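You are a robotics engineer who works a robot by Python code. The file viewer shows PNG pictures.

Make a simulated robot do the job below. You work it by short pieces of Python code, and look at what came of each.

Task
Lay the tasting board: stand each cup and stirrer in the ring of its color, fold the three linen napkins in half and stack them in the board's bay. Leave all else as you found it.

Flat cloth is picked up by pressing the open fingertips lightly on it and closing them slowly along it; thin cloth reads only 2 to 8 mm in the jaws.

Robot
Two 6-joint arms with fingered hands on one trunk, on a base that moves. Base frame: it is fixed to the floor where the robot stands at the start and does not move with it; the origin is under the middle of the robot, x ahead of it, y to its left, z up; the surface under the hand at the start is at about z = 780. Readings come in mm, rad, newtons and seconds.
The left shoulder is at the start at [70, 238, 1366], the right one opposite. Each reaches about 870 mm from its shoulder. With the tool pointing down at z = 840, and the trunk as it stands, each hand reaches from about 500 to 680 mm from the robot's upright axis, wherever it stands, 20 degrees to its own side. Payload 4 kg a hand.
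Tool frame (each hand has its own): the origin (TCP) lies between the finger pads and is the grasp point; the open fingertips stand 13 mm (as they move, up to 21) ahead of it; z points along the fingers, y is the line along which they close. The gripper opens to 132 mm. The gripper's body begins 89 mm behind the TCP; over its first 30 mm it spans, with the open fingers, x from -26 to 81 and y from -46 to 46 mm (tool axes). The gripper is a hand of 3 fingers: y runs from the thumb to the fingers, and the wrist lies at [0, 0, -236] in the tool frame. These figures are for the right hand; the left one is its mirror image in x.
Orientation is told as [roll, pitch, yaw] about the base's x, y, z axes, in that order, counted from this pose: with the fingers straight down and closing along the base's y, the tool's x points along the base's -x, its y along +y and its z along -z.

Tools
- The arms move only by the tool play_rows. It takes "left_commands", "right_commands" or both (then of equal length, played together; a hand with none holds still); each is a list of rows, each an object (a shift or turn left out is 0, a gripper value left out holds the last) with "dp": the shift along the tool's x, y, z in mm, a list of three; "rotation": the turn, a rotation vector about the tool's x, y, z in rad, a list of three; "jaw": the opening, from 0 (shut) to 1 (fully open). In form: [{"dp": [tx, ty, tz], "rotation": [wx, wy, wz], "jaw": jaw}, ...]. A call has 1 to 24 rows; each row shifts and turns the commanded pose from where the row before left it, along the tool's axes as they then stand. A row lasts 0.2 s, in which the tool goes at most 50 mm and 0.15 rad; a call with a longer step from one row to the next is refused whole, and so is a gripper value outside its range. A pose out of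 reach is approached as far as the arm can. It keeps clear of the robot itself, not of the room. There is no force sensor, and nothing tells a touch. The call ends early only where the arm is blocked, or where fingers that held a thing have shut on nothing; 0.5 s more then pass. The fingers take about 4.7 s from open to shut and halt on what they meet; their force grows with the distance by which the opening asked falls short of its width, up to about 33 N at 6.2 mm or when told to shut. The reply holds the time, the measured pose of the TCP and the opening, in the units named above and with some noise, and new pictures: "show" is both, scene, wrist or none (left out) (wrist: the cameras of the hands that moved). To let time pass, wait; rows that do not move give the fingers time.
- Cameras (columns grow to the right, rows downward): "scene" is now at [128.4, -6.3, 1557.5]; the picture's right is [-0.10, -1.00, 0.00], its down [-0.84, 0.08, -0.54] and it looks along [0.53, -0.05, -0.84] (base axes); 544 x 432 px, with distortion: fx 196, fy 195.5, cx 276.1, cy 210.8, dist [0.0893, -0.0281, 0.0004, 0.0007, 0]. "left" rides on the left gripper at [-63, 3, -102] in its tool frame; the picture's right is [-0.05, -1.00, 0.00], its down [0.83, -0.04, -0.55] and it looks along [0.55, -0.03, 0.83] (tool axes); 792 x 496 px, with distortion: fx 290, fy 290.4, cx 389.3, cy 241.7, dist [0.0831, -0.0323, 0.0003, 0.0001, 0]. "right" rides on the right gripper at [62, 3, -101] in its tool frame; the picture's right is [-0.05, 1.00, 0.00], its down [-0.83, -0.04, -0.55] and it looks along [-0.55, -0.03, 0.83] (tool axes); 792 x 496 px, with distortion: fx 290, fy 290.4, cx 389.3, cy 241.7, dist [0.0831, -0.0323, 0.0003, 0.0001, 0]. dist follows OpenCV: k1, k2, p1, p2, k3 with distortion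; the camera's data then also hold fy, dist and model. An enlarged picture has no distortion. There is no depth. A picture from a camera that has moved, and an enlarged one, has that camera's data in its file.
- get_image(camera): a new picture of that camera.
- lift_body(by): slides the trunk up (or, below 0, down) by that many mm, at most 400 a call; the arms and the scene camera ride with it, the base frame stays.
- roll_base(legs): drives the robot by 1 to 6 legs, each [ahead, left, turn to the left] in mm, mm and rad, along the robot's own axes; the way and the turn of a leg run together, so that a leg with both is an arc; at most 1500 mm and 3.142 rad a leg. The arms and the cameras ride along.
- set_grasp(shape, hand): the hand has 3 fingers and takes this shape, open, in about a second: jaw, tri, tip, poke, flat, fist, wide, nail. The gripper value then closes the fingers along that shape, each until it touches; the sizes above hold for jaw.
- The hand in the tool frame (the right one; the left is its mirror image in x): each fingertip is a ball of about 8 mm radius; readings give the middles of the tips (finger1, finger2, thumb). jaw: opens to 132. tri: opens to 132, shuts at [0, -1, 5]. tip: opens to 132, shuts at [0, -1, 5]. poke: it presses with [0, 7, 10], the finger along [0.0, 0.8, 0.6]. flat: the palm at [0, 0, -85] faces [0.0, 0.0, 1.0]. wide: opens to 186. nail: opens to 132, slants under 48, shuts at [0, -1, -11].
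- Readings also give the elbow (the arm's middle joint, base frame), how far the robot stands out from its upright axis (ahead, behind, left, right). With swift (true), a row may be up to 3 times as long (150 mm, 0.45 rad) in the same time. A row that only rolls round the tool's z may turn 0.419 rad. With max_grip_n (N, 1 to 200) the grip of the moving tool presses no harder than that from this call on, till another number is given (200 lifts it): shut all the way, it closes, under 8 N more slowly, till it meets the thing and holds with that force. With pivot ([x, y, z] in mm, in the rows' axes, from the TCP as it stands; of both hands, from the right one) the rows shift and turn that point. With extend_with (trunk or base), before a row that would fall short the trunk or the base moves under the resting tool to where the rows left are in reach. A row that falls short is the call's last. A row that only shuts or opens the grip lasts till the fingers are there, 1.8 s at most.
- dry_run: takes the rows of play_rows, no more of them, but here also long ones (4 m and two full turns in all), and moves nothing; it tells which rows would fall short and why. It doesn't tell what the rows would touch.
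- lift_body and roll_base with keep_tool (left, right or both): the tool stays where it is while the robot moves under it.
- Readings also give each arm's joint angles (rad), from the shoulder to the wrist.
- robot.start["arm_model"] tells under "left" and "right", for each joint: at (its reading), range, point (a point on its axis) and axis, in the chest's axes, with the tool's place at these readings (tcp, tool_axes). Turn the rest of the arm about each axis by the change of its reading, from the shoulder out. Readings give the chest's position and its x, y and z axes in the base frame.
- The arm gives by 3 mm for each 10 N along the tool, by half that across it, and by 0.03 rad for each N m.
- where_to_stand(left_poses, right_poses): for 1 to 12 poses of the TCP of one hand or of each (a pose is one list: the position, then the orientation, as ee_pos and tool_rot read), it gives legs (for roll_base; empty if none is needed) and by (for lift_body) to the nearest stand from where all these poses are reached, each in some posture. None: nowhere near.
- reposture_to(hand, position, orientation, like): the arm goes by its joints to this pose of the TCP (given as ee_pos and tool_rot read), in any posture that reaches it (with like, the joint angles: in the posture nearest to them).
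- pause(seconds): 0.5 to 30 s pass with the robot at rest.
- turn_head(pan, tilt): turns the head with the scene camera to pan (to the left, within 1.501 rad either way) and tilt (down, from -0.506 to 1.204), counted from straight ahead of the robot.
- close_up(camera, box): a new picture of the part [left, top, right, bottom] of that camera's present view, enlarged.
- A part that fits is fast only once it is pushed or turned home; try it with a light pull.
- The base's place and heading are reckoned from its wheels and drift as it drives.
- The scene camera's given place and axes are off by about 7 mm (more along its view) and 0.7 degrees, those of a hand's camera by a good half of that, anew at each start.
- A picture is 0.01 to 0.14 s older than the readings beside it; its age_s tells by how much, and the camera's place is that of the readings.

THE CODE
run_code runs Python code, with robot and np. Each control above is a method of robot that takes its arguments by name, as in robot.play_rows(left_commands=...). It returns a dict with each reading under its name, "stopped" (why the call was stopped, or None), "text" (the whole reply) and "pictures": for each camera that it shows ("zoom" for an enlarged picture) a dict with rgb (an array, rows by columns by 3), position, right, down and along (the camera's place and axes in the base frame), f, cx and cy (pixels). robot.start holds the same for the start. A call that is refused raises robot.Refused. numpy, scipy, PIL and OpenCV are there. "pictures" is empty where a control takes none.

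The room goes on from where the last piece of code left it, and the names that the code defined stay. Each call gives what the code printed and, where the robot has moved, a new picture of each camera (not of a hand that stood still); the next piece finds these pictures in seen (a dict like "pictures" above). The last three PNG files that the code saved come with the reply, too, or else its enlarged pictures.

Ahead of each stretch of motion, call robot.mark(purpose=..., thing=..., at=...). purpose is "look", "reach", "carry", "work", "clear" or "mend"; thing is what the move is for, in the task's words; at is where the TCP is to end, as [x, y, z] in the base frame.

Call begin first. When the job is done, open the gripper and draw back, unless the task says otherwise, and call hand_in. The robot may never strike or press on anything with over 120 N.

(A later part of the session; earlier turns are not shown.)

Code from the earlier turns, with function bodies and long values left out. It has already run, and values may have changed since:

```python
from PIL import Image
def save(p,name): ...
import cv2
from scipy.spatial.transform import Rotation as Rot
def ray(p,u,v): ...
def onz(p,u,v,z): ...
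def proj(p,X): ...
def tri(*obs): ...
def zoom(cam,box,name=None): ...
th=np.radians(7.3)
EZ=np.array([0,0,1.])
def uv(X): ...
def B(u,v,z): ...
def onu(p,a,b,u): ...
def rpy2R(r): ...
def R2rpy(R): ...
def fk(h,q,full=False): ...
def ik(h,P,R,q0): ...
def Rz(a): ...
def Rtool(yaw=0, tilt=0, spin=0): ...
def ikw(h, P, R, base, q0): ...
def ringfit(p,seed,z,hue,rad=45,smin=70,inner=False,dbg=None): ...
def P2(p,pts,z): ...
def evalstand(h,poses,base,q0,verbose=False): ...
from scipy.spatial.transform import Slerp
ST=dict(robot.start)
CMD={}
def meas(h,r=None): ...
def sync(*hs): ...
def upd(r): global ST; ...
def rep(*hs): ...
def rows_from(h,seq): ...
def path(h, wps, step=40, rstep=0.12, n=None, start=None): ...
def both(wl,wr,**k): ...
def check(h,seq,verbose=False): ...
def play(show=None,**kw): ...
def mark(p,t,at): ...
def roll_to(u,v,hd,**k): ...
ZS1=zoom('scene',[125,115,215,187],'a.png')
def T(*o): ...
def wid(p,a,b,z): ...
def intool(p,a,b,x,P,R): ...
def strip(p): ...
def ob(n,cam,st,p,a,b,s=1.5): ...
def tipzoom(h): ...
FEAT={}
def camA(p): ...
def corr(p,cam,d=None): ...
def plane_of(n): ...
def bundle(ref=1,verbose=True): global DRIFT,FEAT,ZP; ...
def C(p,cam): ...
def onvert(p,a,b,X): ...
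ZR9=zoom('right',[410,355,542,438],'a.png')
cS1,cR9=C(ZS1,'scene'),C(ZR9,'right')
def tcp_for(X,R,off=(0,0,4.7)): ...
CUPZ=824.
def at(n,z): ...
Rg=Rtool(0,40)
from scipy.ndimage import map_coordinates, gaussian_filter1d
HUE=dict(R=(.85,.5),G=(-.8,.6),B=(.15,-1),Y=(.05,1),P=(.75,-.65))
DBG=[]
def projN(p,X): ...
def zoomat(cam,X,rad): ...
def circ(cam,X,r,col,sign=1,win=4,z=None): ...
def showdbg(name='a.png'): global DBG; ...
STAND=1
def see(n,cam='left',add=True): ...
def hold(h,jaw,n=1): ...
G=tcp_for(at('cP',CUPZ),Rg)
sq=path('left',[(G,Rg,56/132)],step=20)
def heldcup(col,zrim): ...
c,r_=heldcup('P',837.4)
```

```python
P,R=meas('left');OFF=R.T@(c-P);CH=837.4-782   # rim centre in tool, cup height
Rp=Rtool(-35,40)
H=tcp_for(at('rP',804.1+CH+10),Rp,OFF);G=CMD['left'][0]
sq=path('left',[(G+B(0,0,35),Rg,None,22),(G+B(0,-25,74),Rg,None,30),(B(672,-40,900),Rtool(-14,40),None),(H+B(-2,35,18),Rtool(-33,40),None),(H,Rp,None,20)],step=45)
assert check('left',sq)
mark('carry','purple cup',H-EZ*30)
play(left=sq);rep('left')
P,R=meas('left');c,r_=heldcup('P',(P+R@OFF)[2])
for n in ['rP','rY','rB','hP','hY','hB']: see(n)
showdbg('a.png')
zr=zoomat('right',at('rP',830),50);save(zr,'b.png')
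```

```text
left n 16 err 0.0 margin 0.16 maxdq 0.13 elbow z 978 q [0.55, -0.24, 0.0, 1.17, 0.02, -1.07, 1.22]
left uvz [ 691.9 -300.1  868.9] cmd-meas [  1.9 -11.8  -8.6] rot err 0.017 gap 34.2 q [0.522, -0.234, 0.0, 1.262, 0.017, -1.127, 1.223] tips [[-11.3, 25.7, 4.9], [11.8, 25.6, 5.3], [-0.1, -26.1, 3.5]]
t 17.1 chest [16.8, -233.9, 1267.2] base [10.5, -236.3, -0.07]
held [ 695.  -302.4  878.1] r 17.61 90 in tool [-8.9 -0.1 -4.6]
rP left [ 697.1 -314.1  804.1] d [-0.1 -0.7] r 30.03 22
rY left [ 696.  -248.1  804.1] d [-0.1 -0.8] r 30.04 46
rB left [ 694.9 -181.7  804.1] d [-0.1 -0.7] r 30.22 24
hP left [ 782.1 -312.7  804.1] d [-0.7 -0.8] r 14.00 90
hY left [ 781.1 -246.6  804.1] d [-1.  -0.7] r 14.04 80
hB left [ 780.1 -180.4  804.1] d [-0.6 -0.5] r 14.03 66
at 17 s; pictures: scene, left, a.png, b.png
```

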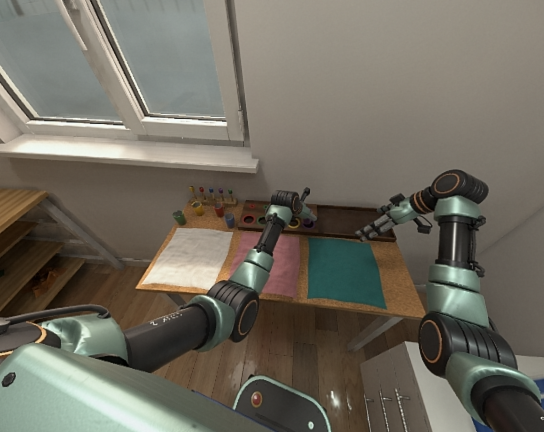

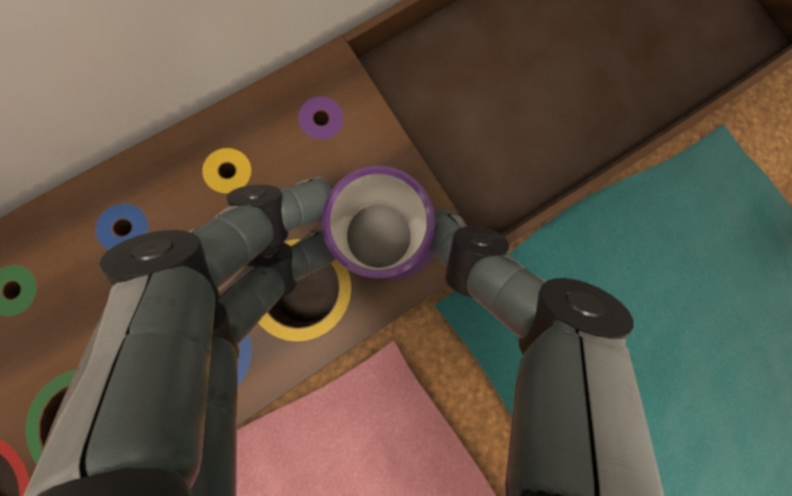

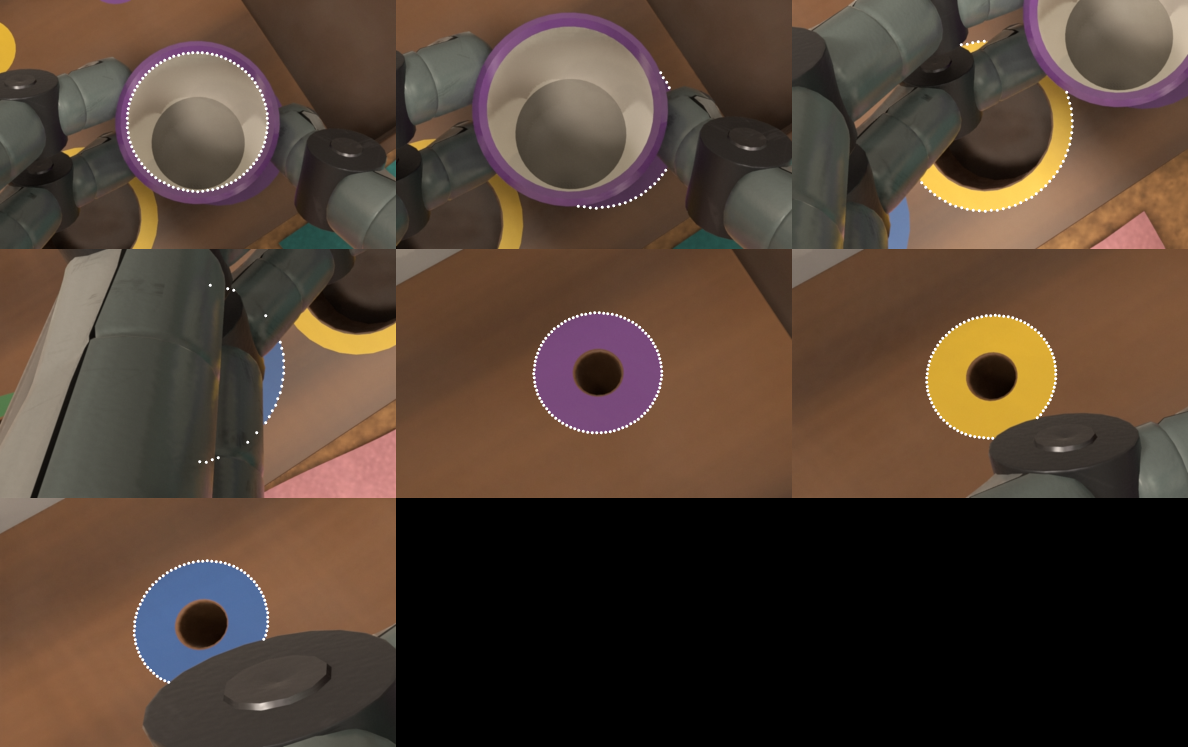

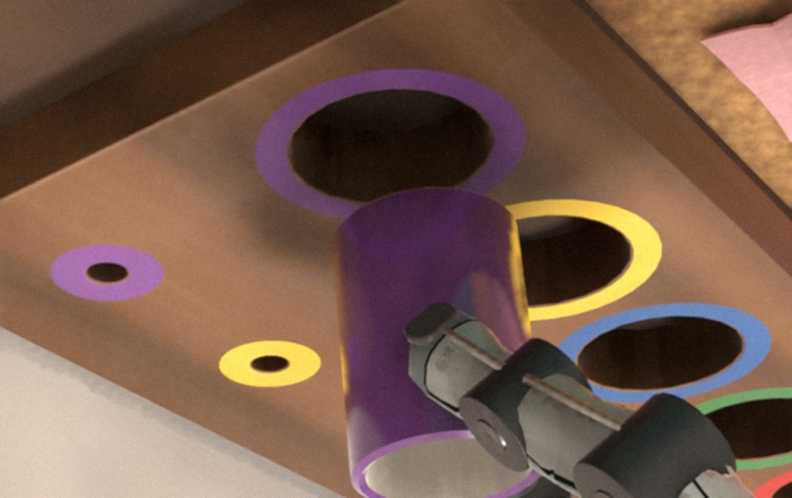

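```python
print(ST['text'])
sync('left')
d=robot.dry_run(left_commands=rows_from('left',[(H,Rp,None),(H-EZ*30,Rp,None)]));print(d['text'])
Rp2=Rtool(-50,40);H2=tcp_for(at('rP',804.1+CH+10),Rp2,OFF)
d=robot.dry_run(left_commands=rows_from('left',[(H2,Rp2,None),(H2-EZ*30,Rp2,None)]));print(d['text'])
print([uv(s[0]) for s in sq[-4:]])
```

```text
time: 17.1
left_ee_pos: [724.4, -209.8, 868.9]
left_tool_rot: [0.002, -0.696, -0.468]
left_finger_gap: 34.2
left_shape: jaw
left_fingertips: [[-11.3, 25.7, 4.9], [11.8, 25.6, 5.3], [-0.1, -26.1, 3.5]]
left_joint angles: [0.522, -0.234, 0.0, 1.262, 0.017, -1.127, 1.223]
left_elbow: [276.0, -89.0, 1012.0]
left hand out of reach, approached as far as the arm can: row 15 (row 15: the arm would meet the robot's body; short by 5.0 mm and 0.0 rad)
right_ee_pos: [651.7, -421.6, 960.6]
right_tool_rot: [0.0, -0.52, 1.093]
right_finger_gap: 131.8
right_shape: jaw
right_fingertips: [[12.1, 74.1, 4.4], [-11.8, 74.6, 3.9], [-0.1, -74.9, 4.3]]
right_joint angles: [0.737, 0.023, 0.0, 1.311, 0.508, -1.796, -2.573]
right_elbow: [301.0, -501.0, 1050.0]
left joints allow a turn about the tool's z of: [4.189, -1.745]
trunk travel left (down, up): [-712.0, 228.0]
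robot x, y, heading: [10.5, -236.3, -0.07]
stands out: [740.0, 240.0, 300.0, 300.0]
chest position: [16.8, -233.9, 1267.2]
chest axes: [[0.9971, -0.0755, -0.0033], [0.0755, 0.9971, 0.0003], [0.0033, -0.0005, 1.0]]
head pan, tilt: [0.302, 0.799]
left hand would fall short: row 1 (row 1: the arm would meet the robot's body; short by 10.0 mm and 0.017 rad; another posture of the arm reaches the last pose; with extend_with the robot looks for a place from which the rows are in reach)
left fingertips at the last pose, as now bent (base frame): [[751.0, -206.0, 835.0], [734.0, -197.0, 819.0], [718.0, -246.0, 828.0]]
every row is in reach
left fingertips at the last pose, as now bent (base frame): [[754.0, -211.0, 835.0], [741.0, -199.0, 819.0], [713.0, -242.0, 828.0]]
[array([ 690.9, -265.9,  880.7]), array([ 692.5, -288.3,  874.7]), array([ 693.4, -305. ,  866. ]), array([ 693.7, -312. ,  860.3])]
at 17 s; pictures: scene
```

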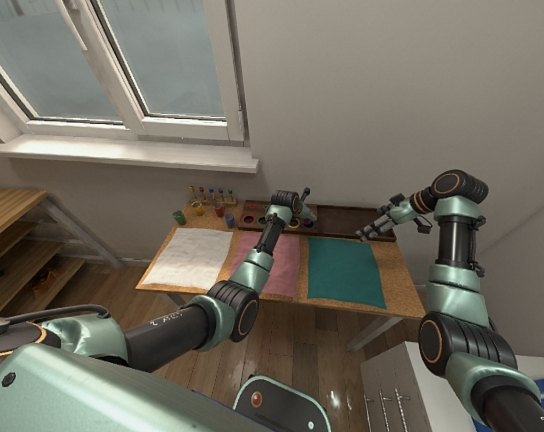

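```python
def dry(**seqs):
    N=len(next(iter(seqs.values())));a={}
    for h,s in seqs.items():
        if N>24: s=[s[i] for i in np.round(np.linspace(0,N-1,24)).astype(int)]
        a[h+'_commands']=rows_from(h,s)
    t=robot.dry_run(**a)['text'];ok='every row is in reach' in t
    if not ok: print('DRY:',t[:500])
    return ok
_play=play
def play(show=None,force=False,**kw):
    seqs={h:kw[h] for h in ('left','right') if h in kw}
    if not force: assert dry(**seqs)
    r=_play(show=show,**kw)
    odd=[l for l in r['text'].split('\n') if 'reach' in l or 'block' in l or 'short' in l or 'nothing' in l]
    if odd: print(odd);sync(*seqs);raise RuntimeError('short')
    return r
bundle()
H2=tcp_for(at('rP',804.1+CH+7),Rp2,OFF)
play(left=path('left',[(H2,Rp2,None)],step=15));rep('left')
def cyl_overlay(cam,top,h,r,name,rad=50):
    z=zoomat(cam,top-EZ*h/2,rad);p=C(z,cam);im=np.asarray(z['rgb']).astype('uint8').copy();an=np.linspace(0,2*np.pi,40)
    for dz in (0,h):
        for q in projN(p,top-EZ*dz+r*np.c_[np.cos(an),np.sin(an),0*an]): cv2.circle(im,(int(q[0]),int(q[1])),1,(0,255,255),-1)
    Image.fromarray(im).save(name)
P,R=meas('left');c,r_=heldcup('P',(P+R@OFF)[2]);print('to ring',uv(FEAT['rP']-c));DBG=[]
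cyl_overlay('right',c,CH,20.7,'a.png');cyl_overlay('scene',c,CH,20.7,'b.png')
```

```text
left [ 3.6 -2.1  3.3] [0.28, 0.03, -0.13]
right [ -0.8   0.3 -11. ] [-0.41, 0.07, -0.15]
scene [-0.6  0.8 13.5] [-0.35, -0.39, -0.42]
r 8.51 {'board': np.float64(804.3), 'cup': np.float64(837.7), 'rack': np.float64(804.0)} {0: [-0.6969, 2.3545, -0.001]} rms 0.35
bad []
{'bFL': [817.8, -8.5, 804.3], 'bayFL': [820.6, -353.1, 804.4], 'bayFR': [828.1, -655.3, 804.3], 'cB': [671.2, 28.6, 837.7], 'cG': [664.7, 249.5, 837.7], 'cP': [672.9, 143.0, 837.7], 'cR': [730.7, 95.4, 837.6], 'cY': [727.9, 192.1, 837.6], 'hB': [780.4, -180.0, 804.3], 'hG': [779.2, -114.2, 804.3], 'hP': [782.3, -312.4, 804.3], 'hR': [778.2, -48.4, 804.3], 'hY': [781.6, -246.2, 804.3], 'kB': [801.7, 145.0, 804.0], 'kG': [802.9, 54.2, 804.0], 'kP': [802.3, 99.3, 804.0], 'kR': [801.2, 189.9, 804.0], 'kY': [800.5, 235.4, 804.0], 'rB': [694.7, -181.1, 804.3], 'rG': [693.6, -115.1, 804.3], 'rP': [697.0, -313.6, 804.3], 'rR': [692.9, -49.6, 804.3], 'rY': [696.0, -247.6, 804.3]}
left uvz [ 694.2 -311.7  857. ] cmd-meas [-0.3  0.4  0.3] rot err 0.000 gap 34.2 q [0.604, -0.159, 0.0, 1.107, 0.279, -1.14, 0.909] tips [[-11.3, 25.7, 4.9], [11.8, 25.6, 5.3], [-0.1, -26.1, 3.5]]
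t 18.8 chest [17.0, -233.8, 1267.2] base [10.5, -236.3, -0.07]
held [ 696.8 -315.1  866.2] r 17.69 90 in tool [-9.2 -0.1 -4.3]
to ring [  0.1   1.5 -61.9]
at 19 s; pictures: scene, left, a.png, b.png
```

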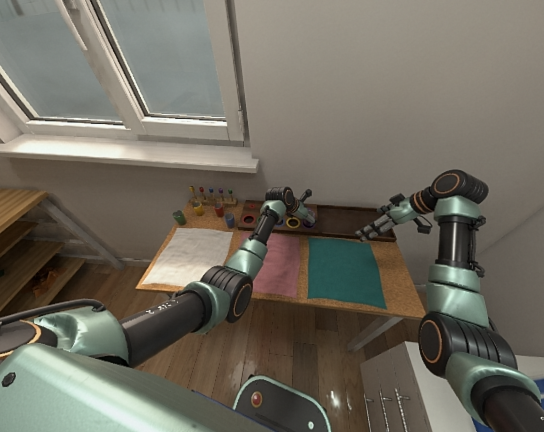

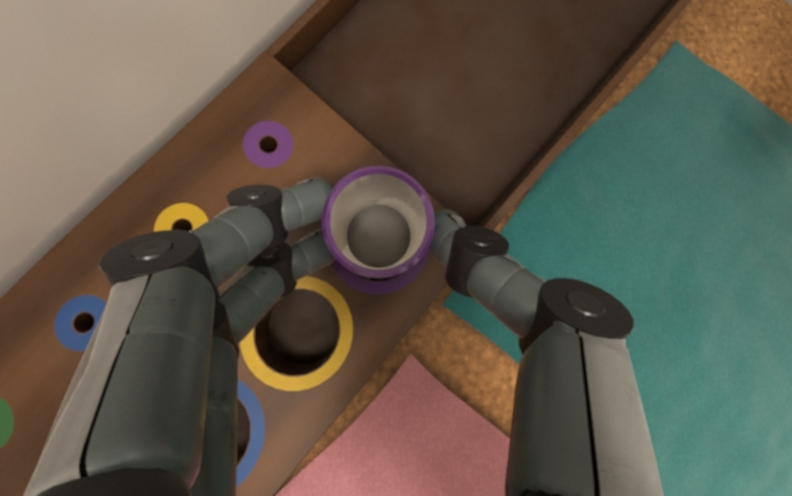

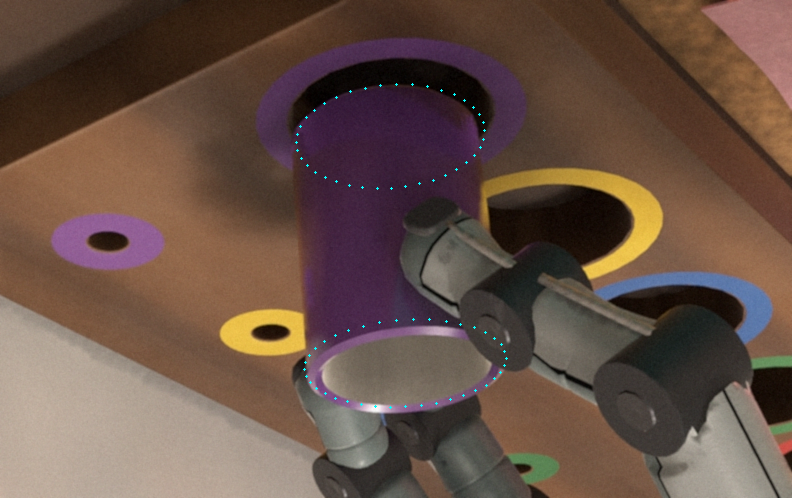

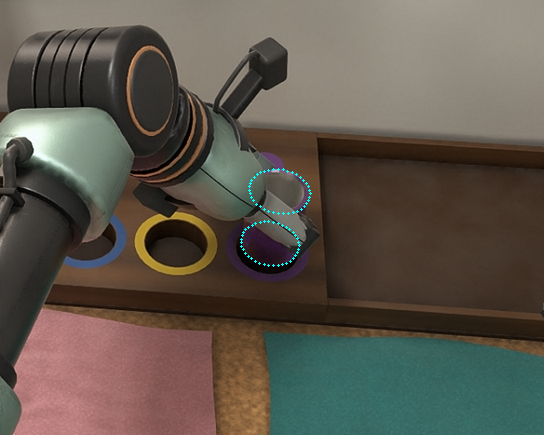

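```python
def topcheck(c,ring,name='a.png'):
    z=zoomat('left',c,30);p=C(z,'left');im=np.asarray(z['rgb']).astype('uint8').copy();an=np.linspace(0,2*np.pi,60);D=np.c_[np.cos(an),np.sin(an),0*an]
    for X,r,col in ((c-EZ*(CH-3),17.5,(0,255,255)),(FEAT[ring],30,(255,255,0)),(FEAT[ring],22.7,(255,255,0))):
        for q in projN(p,X+r*D): cv2.circle(im,(int(q[0]),int(q[1])),1,col,-1)
    Image.fromarray(im).save(name);return p
p=topcheck(c,'rP')
```

```text
at 19 s; pictures: a.png
```

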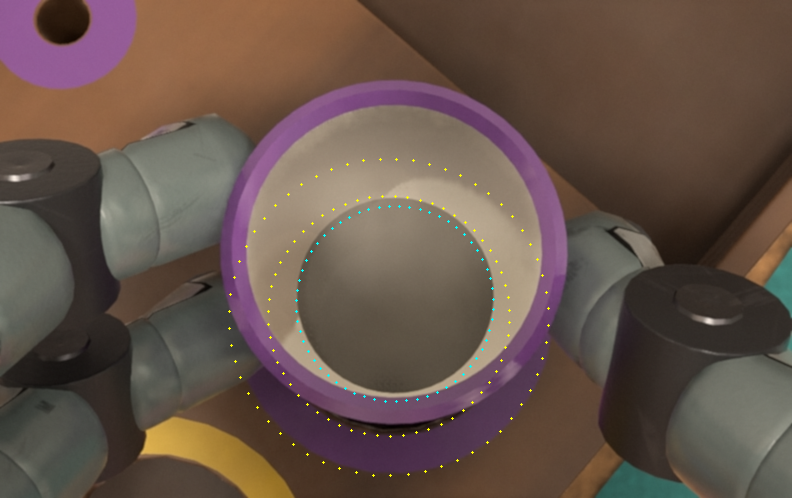

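```python
def circL(cam,X,r,z,win=3.5,tol=1.0):
    p=C(z,cam);rgb=np.asarray(z['rgb']).astype('uint8');S=cv2.cvtColor(cv2.GaussianBlur(rgb,(0,0),1),cv2.COLOR_RGB2LAB)[...,0].astype(float)
    c=np.array(X,float);an=np.linspace(0,2*np.pi,90,endpoint=False);D=np.c_[np.cos(an),np.sin(an),0*an];rng=np.random.default_rng(0)
    def fit(q):
        s=np.linalg.lstsq(np.c_[2*q,np.ones(len(q))],(q**2).sum(1),rcond=None)[0];return s[:2],np.sqrt(s[2]+s[:2]@s[:2])
    for w in (win,0.9):
        rr=np.arange(r-w,r+w,0.1);px=projN(p,c+D[:,None]*rr[None,:,None]);prof=map_coordinates(S,[px[...,1],px[...,0]],order=1,mode='nearest')
        g=np.abs(gaussian_filter1d(prof,2,axis=1,order=1));k=g.argmax(1);gm=g.max(1);ok=(gm>0.3)&(k>0)&(k<len(rr)-1);pts=(c+D*rr[k][:,None])[ok,:2];best=None
        for _ in range(400):
            cc,r2=fit(pts[rng.choice(len(pts),3,replace=False)])
            if abs(r2-r)>tol: continue
            inl=np.abs(np.linalg.norm(pts-cc,axis=1)-r2)<0.25
            if best is None or inl.sum()>best.sum(): best=inl
        cc,r=fit(pts[best]);c[:2]=cc
    im=rgb.copy()
    for q in projN(p,np.c_[pts[best],np.full(best.sum(),c[2])]): cv2.circle(im,(int(q[0]),int(q[1])),3,(0,255,255),-1)
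    DBG.append(cv2.resize(im,(396,249)));return c,r,int(best.sum())
def cupaxis(col,OFF):
    P,R=meas('left');X=P+R@OFF
    c,r,k,z,px=circ('left',X,17.5,col,1)
    b,rb,kb=circL('left',c-EZ*(CH-3),17.5,z)
    ax=(c-b)/np.linalg.norm(c-b);print('rim',uv(c),'r %.2f'%r,k,'bottom-rim',uv(b-c),'r %.2f'%rb,kb)
    assert k>50 and kb>40 and np.linalg.norm((b-c)[:2])<5
    return R.T@(c-P),R.T@ax
def upright(R,ax_t):
    a=R@ax_t;w=np.cross(a,EZ);return Rot.from_rotvec(w).as_matrix()@R
def seat(ring,o_t,ax_t,zrim):
    R=upright(CMD['left'][1],ax_t);return tcp_for(at(ring,zrim),R,o_t),R
o_t,ax_t=cupaxis('P',OFF)
A,Ra=seat('rP',o_t,ax_t,804.3+CH+3);D_,_=seat('rP',o_t,ax_t,784.5+CH)
sq=[(A,Ra,None),(A-EZ*6,Ra,None),(A-EZ*14,Ra,None),(D_+EZ*3,Ra,None),(D_,Ra,None)]
play(left=sq);rep('left')
P,R=meas('left');c,r_=heldcup('P',(P+R@o_t)[2]);showdbg('b.png')
cyl_overlay('right',c,CH,20.7,'a.png')
```

```text
rim [ 696.8 -315.1  866.2] r 17.69 90 bottom-rim [  1.1  -1.2 -52.4] r 17.46 90
left uvz [ 694.4 -311.2  832.5] cmd-meas [-0.3  1.1 -1.7] rot err 0.008 gap 34.2 q [0.621, -0.154, 0.0, 1.011, 0.281, -1.084, 0.894] tips [[-11.3, 25.7, 4.9], [11.8, 25.6, 5.3], [-0.1, -26.1, 3.5]]
t 20.1 chest [16.4, -233.8, 1267.3] base [10.5, -236.3, -0.07]
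held [ 697.2 -314.8  841.6] r 17.69 90 in tool [-9.3 -0.2 -4.3]
at 20 s; pictures: scene, left, b.png, a.png
```

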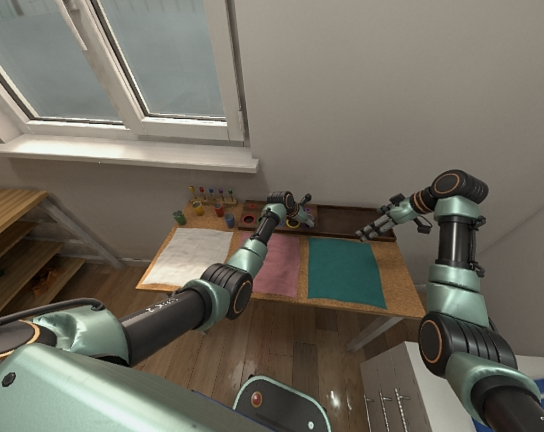

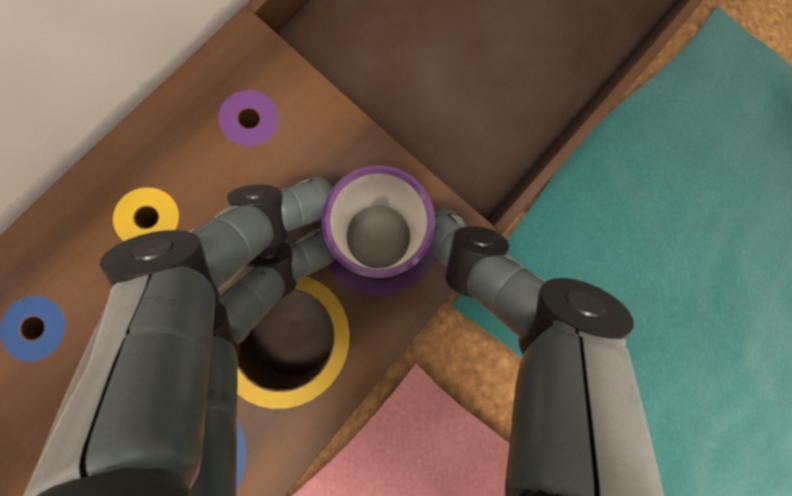

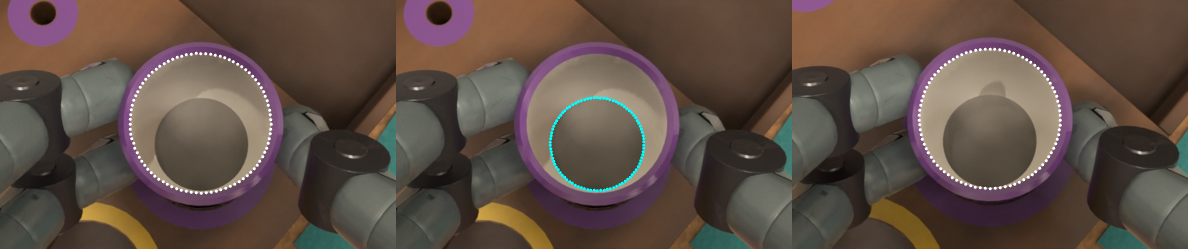

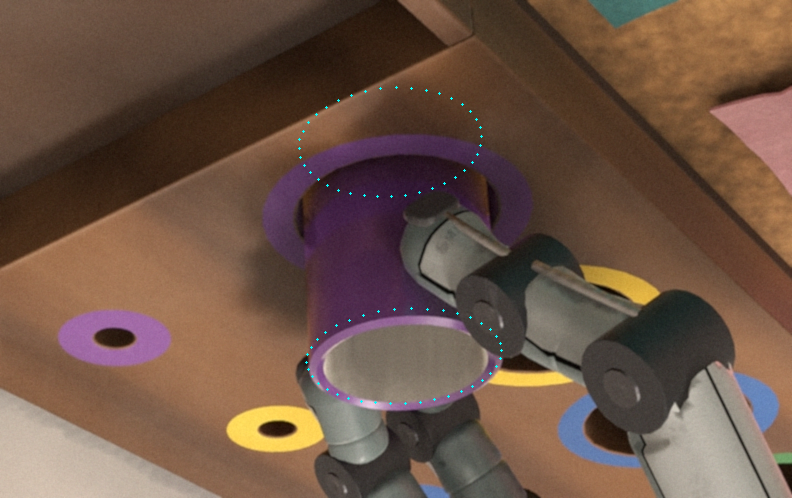

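```python
OT,AX=o_t,ax_t
NAME=dict(P='purple',Y='yellow',B='blue',G='green',R='red')
def to_cup(col,yaw,prev):
    P0,R0_=CMD['left'];Rg=Rtool(yaw,40);G=tcp_for(at('c'+col,CUPZ),Rg);hd=Rz(th+np.radians(yaw))[:,0];h0=R0_[:,2]*[1,1,0];h0/=np.linalg.norm(h0)
    mark('clear',prev,P0+EZ*42-h0*10)
    up=P0+EZ*42-h0*10
    s1=hold('left',54/132)+path('left',[(up,R0_,None)],n=2)
    pre=G+EZ*42-hd*12
    play(left=s1[:1])
    mark('reach',NAME[col]+' cup',G)
    wp=[(up,R0_,None,24),(up+(pre-up)*0.15+EZ*8,Slerp([0,1],Rot.from_matrix([R0_,Rg]))(0.12).as_matrix(),60/132,40),(pre+(up-pre)*0.1+EZ*8,Slerp([0,1],Rot.from_matrix([R0_,Rg]))(0.92).as_matrix(),None),(pre,Rg,None,30),(G,Rg,54/132,18)]
    sq=path('left',wp,step=46);assert check('left',sq)
    play(left=sq+[(G,Rg,0.0)],max_grip_n=10);rep('left')
    c,r=heldcup(col,837.6);P,R=meas('left');return R.T@(c-P)
o_t=to_cup('Y',-12,'purple cup');showdbg()
```

```text
left n 18 err 0.0 margin 0.25 maxdq 0.10 elbow z 999 q [0.44, 0.67, 0.0, 0.95, 0.92, -0.87, 1.06]
left uvz [726.4 192.3 825.8] cmd-meas [-1.5  0.5  1.8] rot err 0.008 gap 35.8 q [0.428, 0.681, 0.0, 0.963, 0.935, -0.864, 1.063] tips [[-12.0, 24.4, 5.0], [12.6, 26.1, 4.5], [0.3, -26.0, 3.7]]
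t 27.5 chest [16.5, -232.2, 1267.2] base [10.5, -236.3, -0.07]
held [727.1 192.5 837.6] r 17.64 90 in tool [-8.1  0.3 -8.6]
at 28 s; pictures: scene, left, a.png
```

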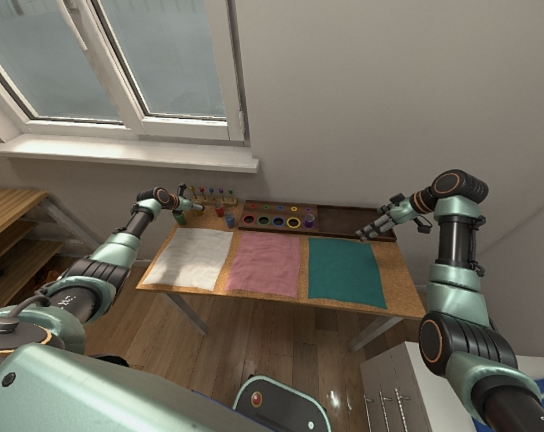

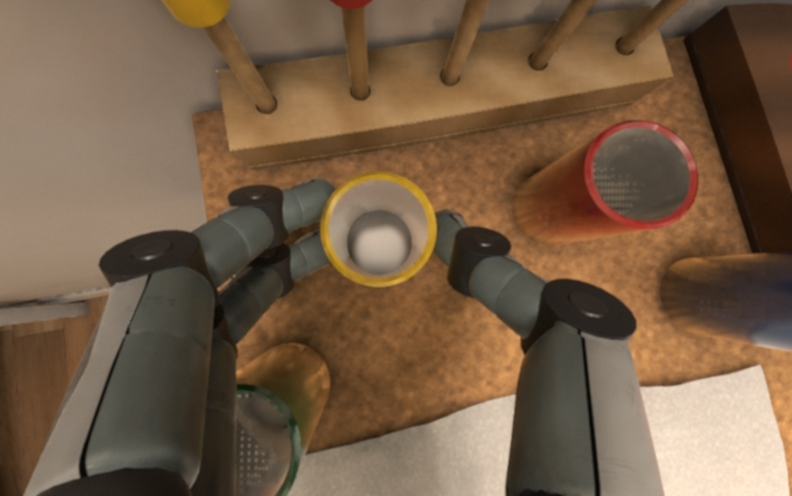

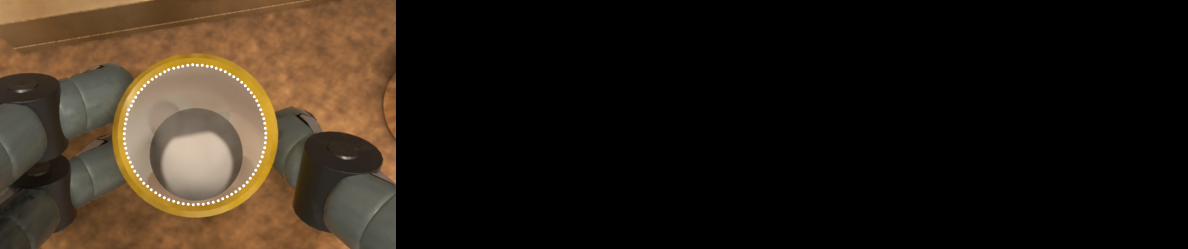

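```python
ZK1=zoom('left',[150,0,700,170])
def carry_cup(col,yaw,o_t):
    G,Rg=CMD['left'];Rp=Rtool(yaw,39);H=tcp_for(at('r'+col,804.3+CH+8),Rp,o_t);S=Slerp([0,1],Rot.from_matrix([Rg,Rp]))
    top=G+EZ*72;d=H-G;d[2]=0;L=np.linalg.norm(d);d/=L
    wp=[(G+EZ*40,Rg,None,24),(top+d*22,S(0.05).as_matrix(),None,30)]
    if L>130: wp.append((G+d*(L-50)+EZ*(62 if L>250 else 70),S(0.9).as_matrix(),None))
    wp+=[(H+EZ*12-d*5,Rp,None,30),(H,Rp,None,15)]
    sq=path('left',wp,step=45);assert check('left',sq)
    mark('carry',NAME[col]+' cup',H-EZ*26)
    play(left=sq);rep('left')
    return cupaxis(col,o_t)
def seat_cup(col,o_t,ax_t):
    P,R=meas('left');Pc,Rc=CMD['left'];R2=upright(R,ax_t);dP=Pc-P;Rn=Rc@R.T@R2
    f=lambda z:(tcp_for(at('r'+col,z+CH),R2,o_t)+dP*[.6,.6,.6],Rn,None)
    play(left=[f(807.5),f(802),f(794),f(788.5),f(785.5)]);rep('left')
    P,R=meas('left');c,r=heldcup(col,(P+R@o_t)[2]);print('off ring',uv(c-FEAT['r'+col]))
    cyl_overlay('right',c,CH,20.7,'b.png')
o_t,ax_t=carry_cup('Y',-42,o_t)
for n in ['hP','hY','hB']: see(n)
showdbg()
```

```text
left n 16 err 0.0 margin 0.33 maxdq 0.11 elbow z 1000 q [0.53, -0.07, 0.0, 1.24, 0.27, -1.17, 1.03]
left uvz [ 696.  -247.   855.4] cmd-meas [-0.9 -0.3  0.5] rot err 0.006 gap 35.5 q [0.517, -0.072, 0.0, 1.262, 0.276, -1.178, 1.026] tips [[-12.0, 24.4, 5.0], [12.6, 26.1, 4.5], [0.3, -26.0, 3.7]]
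t 31.7 chest [16.9, -233.7, 1267.2] base [10.5, -236.3, -0.07]
rim [ 696.4 -247.9  867.2] r 17.64 90 bottom-rim [  0.8  -0.6 -52.4] r 17.44 90
hP left [ 782.7 -313.7  804.3] d [ 0.4 -1.3] r 14.06 90
hY left [ 781.7 -247.4  804.3] d [ 0.1 -1.2] r 14.10 90
hB left [ 780.8 -181.   804.3] d [ 0.3 -0.9] r 14.08 90
at 32 s; pictures: scene, left, a.png
```

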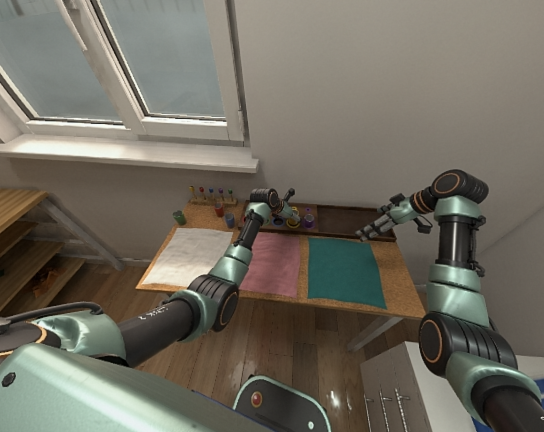

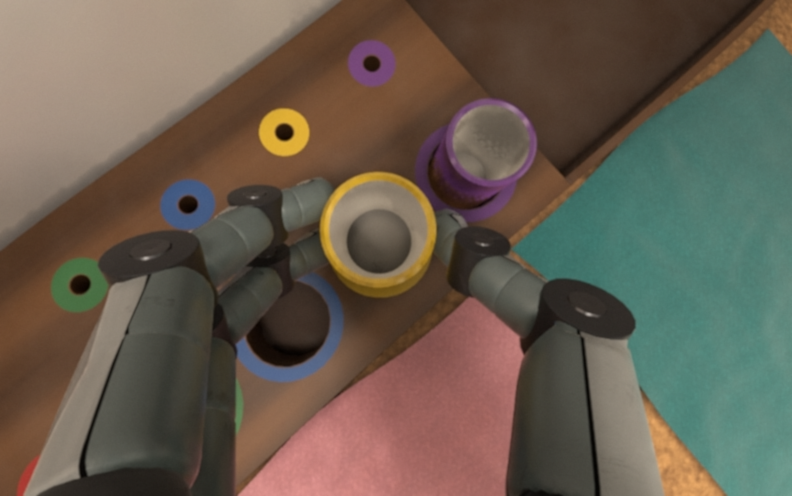

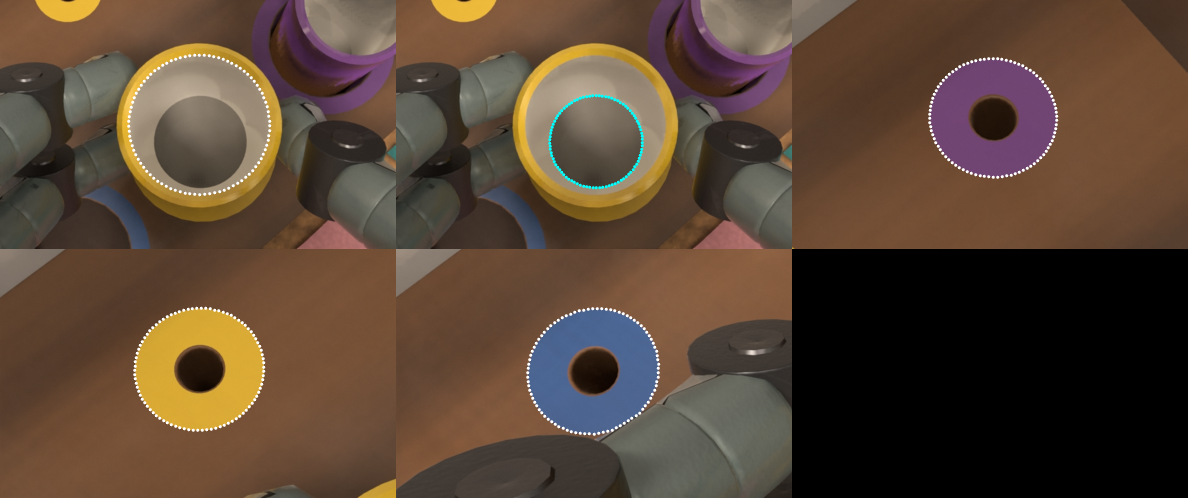

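```python
def seat_cup(col,o_t,ax_t,loc=np.zeros(3)):
    P,R=meas('left');Pc,Rc=CMD['left'];R2=upright(R,ax_t);dP=Pc-P;Rn=Rc@R.T@R2
    f=lambda z:(tcp_for(at('r'+col,z+CH)+loc,R2,o_t)+dP*[.6,.6,.6],Rn,None)
    play(left=[f(807.5),f(802),f(794),f(788.5),f(785.5)]);rep('left')
    P,R=meas('left');c,r=heldcup(col,(P+R@o_t)[2]);print('off ring',uv(c-FEAT['r'+col]-loc))
    cyl_overlay('right',c,CH,20.7,'b.png')
    assert c[2]<844 and abs(r-17.6)<0.5
seat_cup('Y',o_t,ax_t,B(0.2,-1.1,0))
o_t=to_cup('B',0,'yellow cup');showdbg()
```

```text
left uvz [ 695.6 -248.2  830.2] cmd-meas [-0.6  0.3 -0.8] rot err 0.008 gap 35.8 q [0.524, -0.072, 0.0, 1.18, 0.279, -1.122, 1.011] tips [[-12.0, 24.4, 5.0], [12.6, 26.1, 4.5], [0.3, -26.0, 3.7]]
t 33.0 chest [16.7, -233.7, 1267.3] base [10.5, -236.3, -0.07]
held [ 696.2 -249.2  842. ] r 17.60 90 in tool [-8.2 -0.4 -8.5]
off ring [ 0.1 -0.5 37.7]
left n 12 err 0.0 margin 0.33 maxdq 0.14 elbow z 976 q [0.19, 0.37, 0.0, 1.57, 0.22, -1.07, 1.8]
left uvz [669.3  28.4 826.7] cmd-meas [-1.2  0.2  0.9] rot err 0.005 gap 34.9 q [0.178, 0.372, 0.0, 1.578, 0.227, -1.068, 1.796] tips [[-12.6, 24.9, 4.7], [12.0, 26.0, 5.9], [0.0, -26.4, 4.1]]
t 39.3 chest [16.2, -232.8, 1267.2] base [10.5, -236.3, -0.07]
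held [670.8  29.1 837.6] r 17.69 90 in tool [-8.2  0.7 -7.4]
at 39 s; pictures: scene, left, b.png, a.png
```

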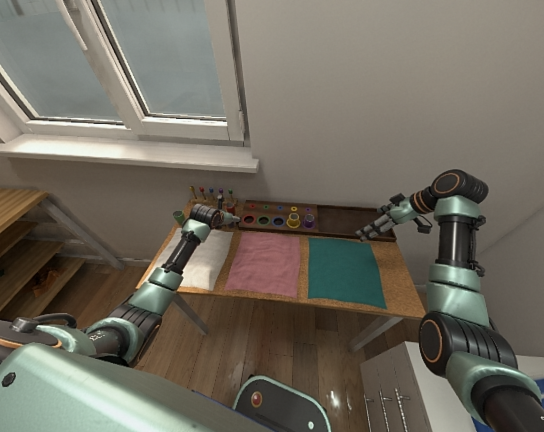

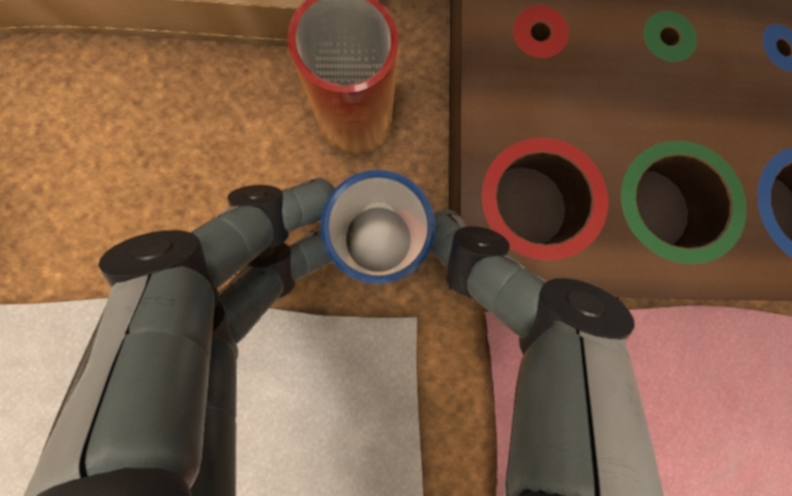

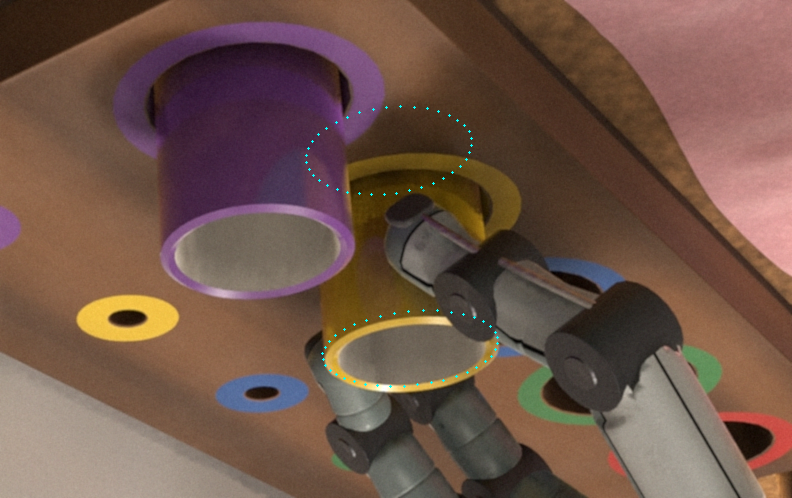

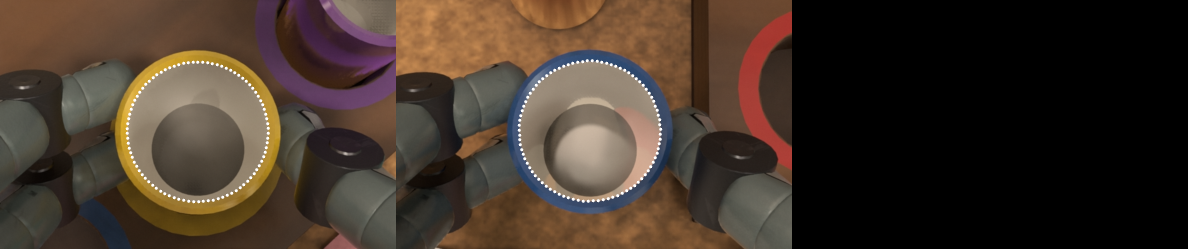

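```python
for n in ['hR','hG','rR','rG']: see(n)
DBG=[]
ZN1=zoom('left',[380,270,540,370])
def carry_cup(col,yaw,o_t,lift=72):
    G,Rg=CMD['left'];Rp=Rtool(yaw,39);H=tcp_for(at('r'+col,804.3+CH+8),Rp,o_t);S=Slerp([0,1],Rot.from_matrix([Rg,Rp]))
    top=G+EZ*lift;d=H-G;d[2]=0;L=np.linalg.norm(d);d/=L
    wp=[(G+EZ*(lift-20),Rg,None,26),(top+d*22,S(0.05).as_matrix(),None,30),(G+d*(L-45)+EZ*max(lift-10,45),S(0.9).as_matrix(),None),(H+EZ*7-d*5,Rp,None,30),(H,Rp,None,12)]
    sq=path('left',wp,step=45);assert check('left',sq)
    mark('carry',NAME[col]+' cup',H-EZ*26)
    play(left=sq);rep('left')
    return cupaxis(col,o_t)
def local(names):
    ds=[]
    for n in names:
        c=see(n)
        if c is not None and np.linalg.norm(c-FEAT[n])<2.5: ds.append(c-FEAT[n])
    return np.mean(ds,0)
o_t,ax_t=carry_cup('B',-40,o_t,50)
loc=local(['hY','hB','hG'])
seat_cup('B',o_t,ax_t,loc)
o_t=to_cup('G',0,'blue cup');showdbg()
```

```text
hR left [778.6 -48.7 804.3] d [ 0.5 -0.4] r 14.02 90
hG left [ 779.5 -114.7  804.3] d [ 0.3 -0.6] r 13.96 90
rR left [693.3 -50.  804.3] d [ 0.4 -0.4] r 30.03 85
rG left [ 694.3 -116.   804.3] d [ 0.7 -0.9] r 29.92 90
left n 10 err 0.0 margin 0.47 maxdq 0.13 elbow z 982 q [0.47, 0.07, 0.0, 1.34, 0.39, -1.21, 1.04]
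left uvz [ 694.  -181.5  856.2] cmd-meas [-1.   1.   0.6] rot err 0.005 gap 34.9 q [0.459, 0.066, 0.0, 1.356, 0.398, -1.215, 1.038] tips [[-12.6, 24.9, 4.7], [12.0, 26.0, 5.9], [0.0, -26.4, 4.1]]
t 41.7 chest [16.7, -233.2, 1267.2] base [10.5, -236.3, -0.07]
rim [ 695.3 -182.7  867.1] r 17.64 90 bottom-rim [  1.7  -1.7 -52.4] r 17.45 90
hY left [ 781.6 -247.5  804.3] d [ 0.  -1.3] r 14.08 90
hB left [ 780.6 -181.2  804.3] d [ 0.2 -1.1] r 14.08 90
hG left [ 779.6 -114.7  804.3] d [ 0.4 -0.6] r 14.07 90
left uvz [ 693.5 -180.5  831.2] cmd-meas [-0.8  0.4 -0.7] rot err 0.006 gap 34.6 q [0.473, 0.054, 0.0, 1.276, 0.37, -1.187, 1.021] tips [[-12.6, 24.9, 4.7], [11.3, 24.7, 5.2], [0.0, -26.4, 4.1]]
t 43.2 chest [16.2, -233.5, 1267.3] base [10.5, -236.3, -0.07]
held [ 695. -182.  842.] r 17.62 90 in tool [-8.2 -0.2 -7.4]
off ring [ 0.1  0.1 37.7]
left n 16 err 0.0 margin 0.46 maxdq 0.12 elbow z 992 q [0.11, 0.86, 0.0, 1.24, 0.9, -0.76, 1.5]
left uvz [663.9 249.5 825.3] cmd-meas [-2.2  0.   2.3] rot err 0.007 gap 33.6 q [0.099, 0.86, 0.0, 1.246, 0.904, -0.752, 1.51] tips [[-12.2, 25.5, 5.0], [11.6, 26.6, 5.5], [-0.1, -26.4, 3.9]]
t 49.3 chest [16.2, -232.1, 1267.2] base [10.5, -236.3, -0.07]
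held [664.1 250.2 837.6] r 17.69 90 in tool [-8.1  0.7 -9.2]
at 49 s; pictures: scene, left, b.png, a.png
```

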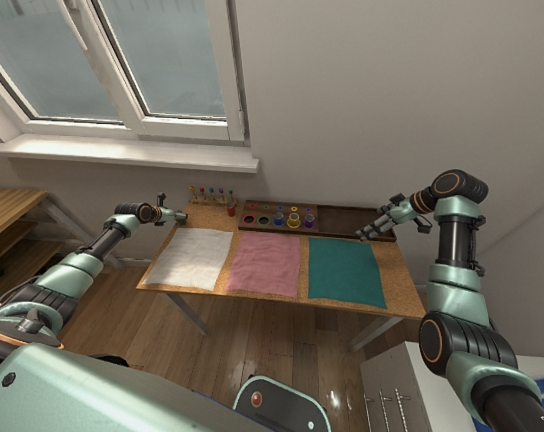

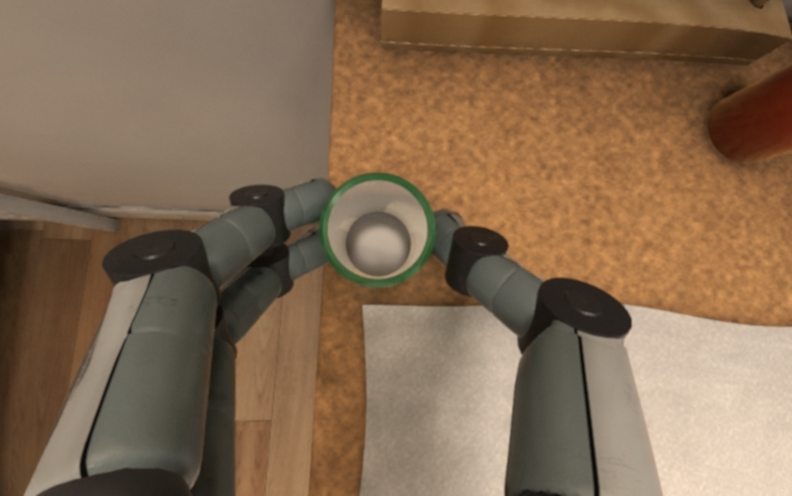

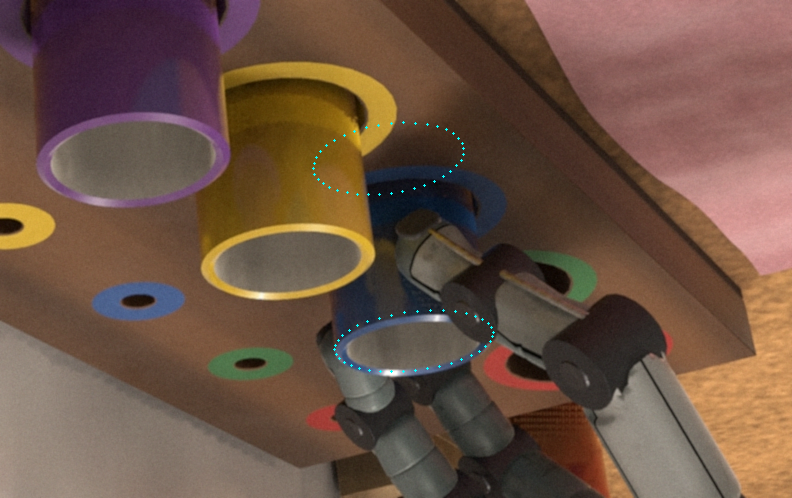

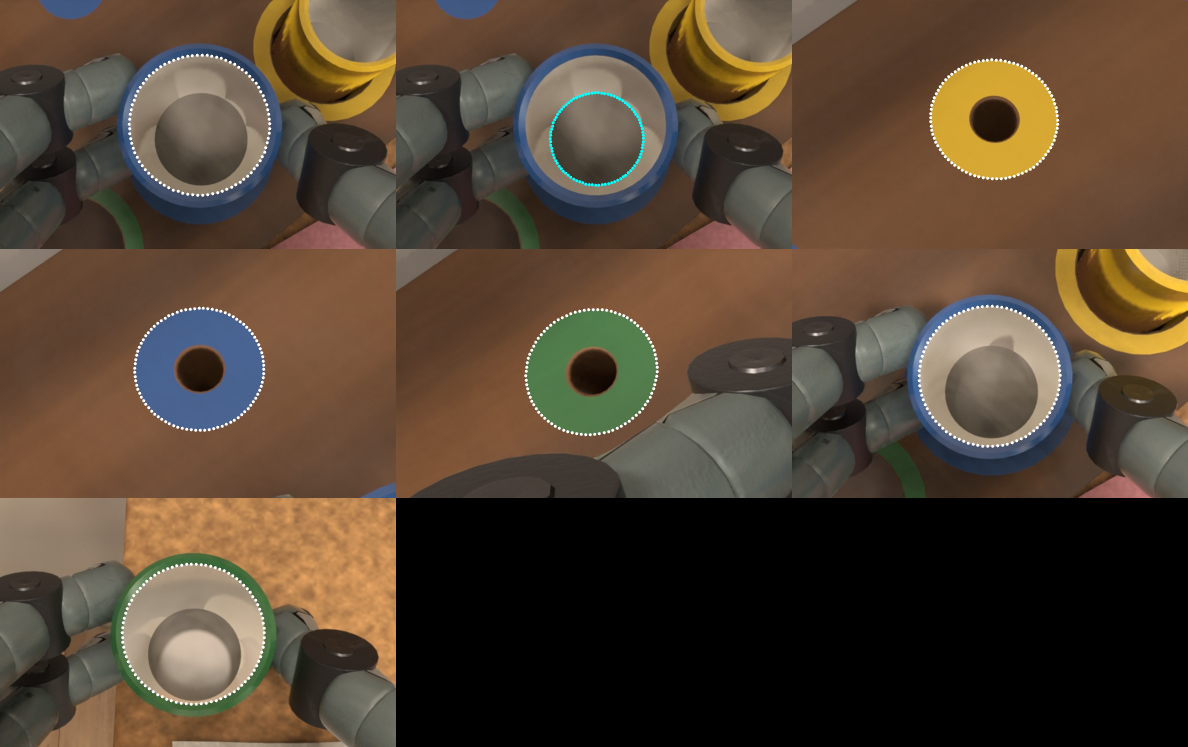

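```python
VG=dict(seen)
o_t,ax_t=carry_cup('G',-35,o_t,68)
loc=local(['hB','hG','hR'])
seat_cup('G',o_t,ax_t,loc)
o_t=to_cup('R',-5,'green cup');showdbg()
```

```text
left n 14 err 0.0 margin 0.60 maxdq 0.11 elbow z 992 q [0.41, 0.2, 0.0, 1.4, 0.48, -1.2, 1.11]
left uvz [ 693.6 -116.   854.1] cmd-meas [-0.8  0.6  1.3] rot err 0.005 gap 33.9 q [0.4, 0.202, 0.0, 1.417, 0.49, -1.197, 1.108] tips [[-11.9, 23.6, 5.2], [11.6, 26.6, 5.5], [-0.4, -24.7, 4.3]]
t 52.5 chest [16.7, -233.1, 1267.2] base [10.5, -236.3, -0.07]
rim [ 694.  -116.1  866.4] r 17.68 90 bottom-rim [ -0.1  -0.1 -52.4] r 17.44 90
hB left [ 780.5 -181.5  804.3] d [ 0.1 -1.5] r 14.07 90
hG left [ 779.5 -115.2  804.3] d [ 0.4 -1. ] r 14.05 90
hR left [778.6 -48.8 804.3] d [ 0.4 -0.4] r 14.08 90
left uvz [ 694.7 -116.   829.5] cmd-meas [-1.7  0.4 -0.1] rot err 0.007 gap 33.9 q [0.393, 0.192, 0.0, 1.349, 0.496, -1.129, 1.072] tips [[-11.9, 23.6, 5.2], [11.6, 26.6, 5.5], [-0.4, -24.7, 4.3]]
t 53.8 chest [16.6, -233.1, 1267.2] base [10.5, -236.3, -0.07]
held [ 695.1 -116.1  841.8] r 17.69 90 in tool [-8.1  0.2 -9.2]
off ring [ 1.2 -0.  37.5]
left n 11 err 0.0 margin 0.60 maxdq 0.10 elbow z 989 q [0.38, 0.49, 0.0, 1.21, 0.5, -0.93, 1.51]
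left uvz [728.8  95.8 825.8] cmd-meas [-1.1 -0.1  1.8] rot err 0.009 gap 0.0 q [0.367, 0.499, 0.0, 1.229, 0.506, -0.925, 1.511] tips [[-13.0, 3.8, 4.5], [11.8, 4.0, 4.9], [-0.4, -6.7, 3.5]]
t 60.1 chest [16.6, -232.6, 1267.2] base [10.5, -236.3, -0.07]
held [730.9  97.5 837.6] r 15.51 15 in tool [-9.2  1.8 -7.7]
at 60 s; pictures: scene, left, b.png, a.png
```

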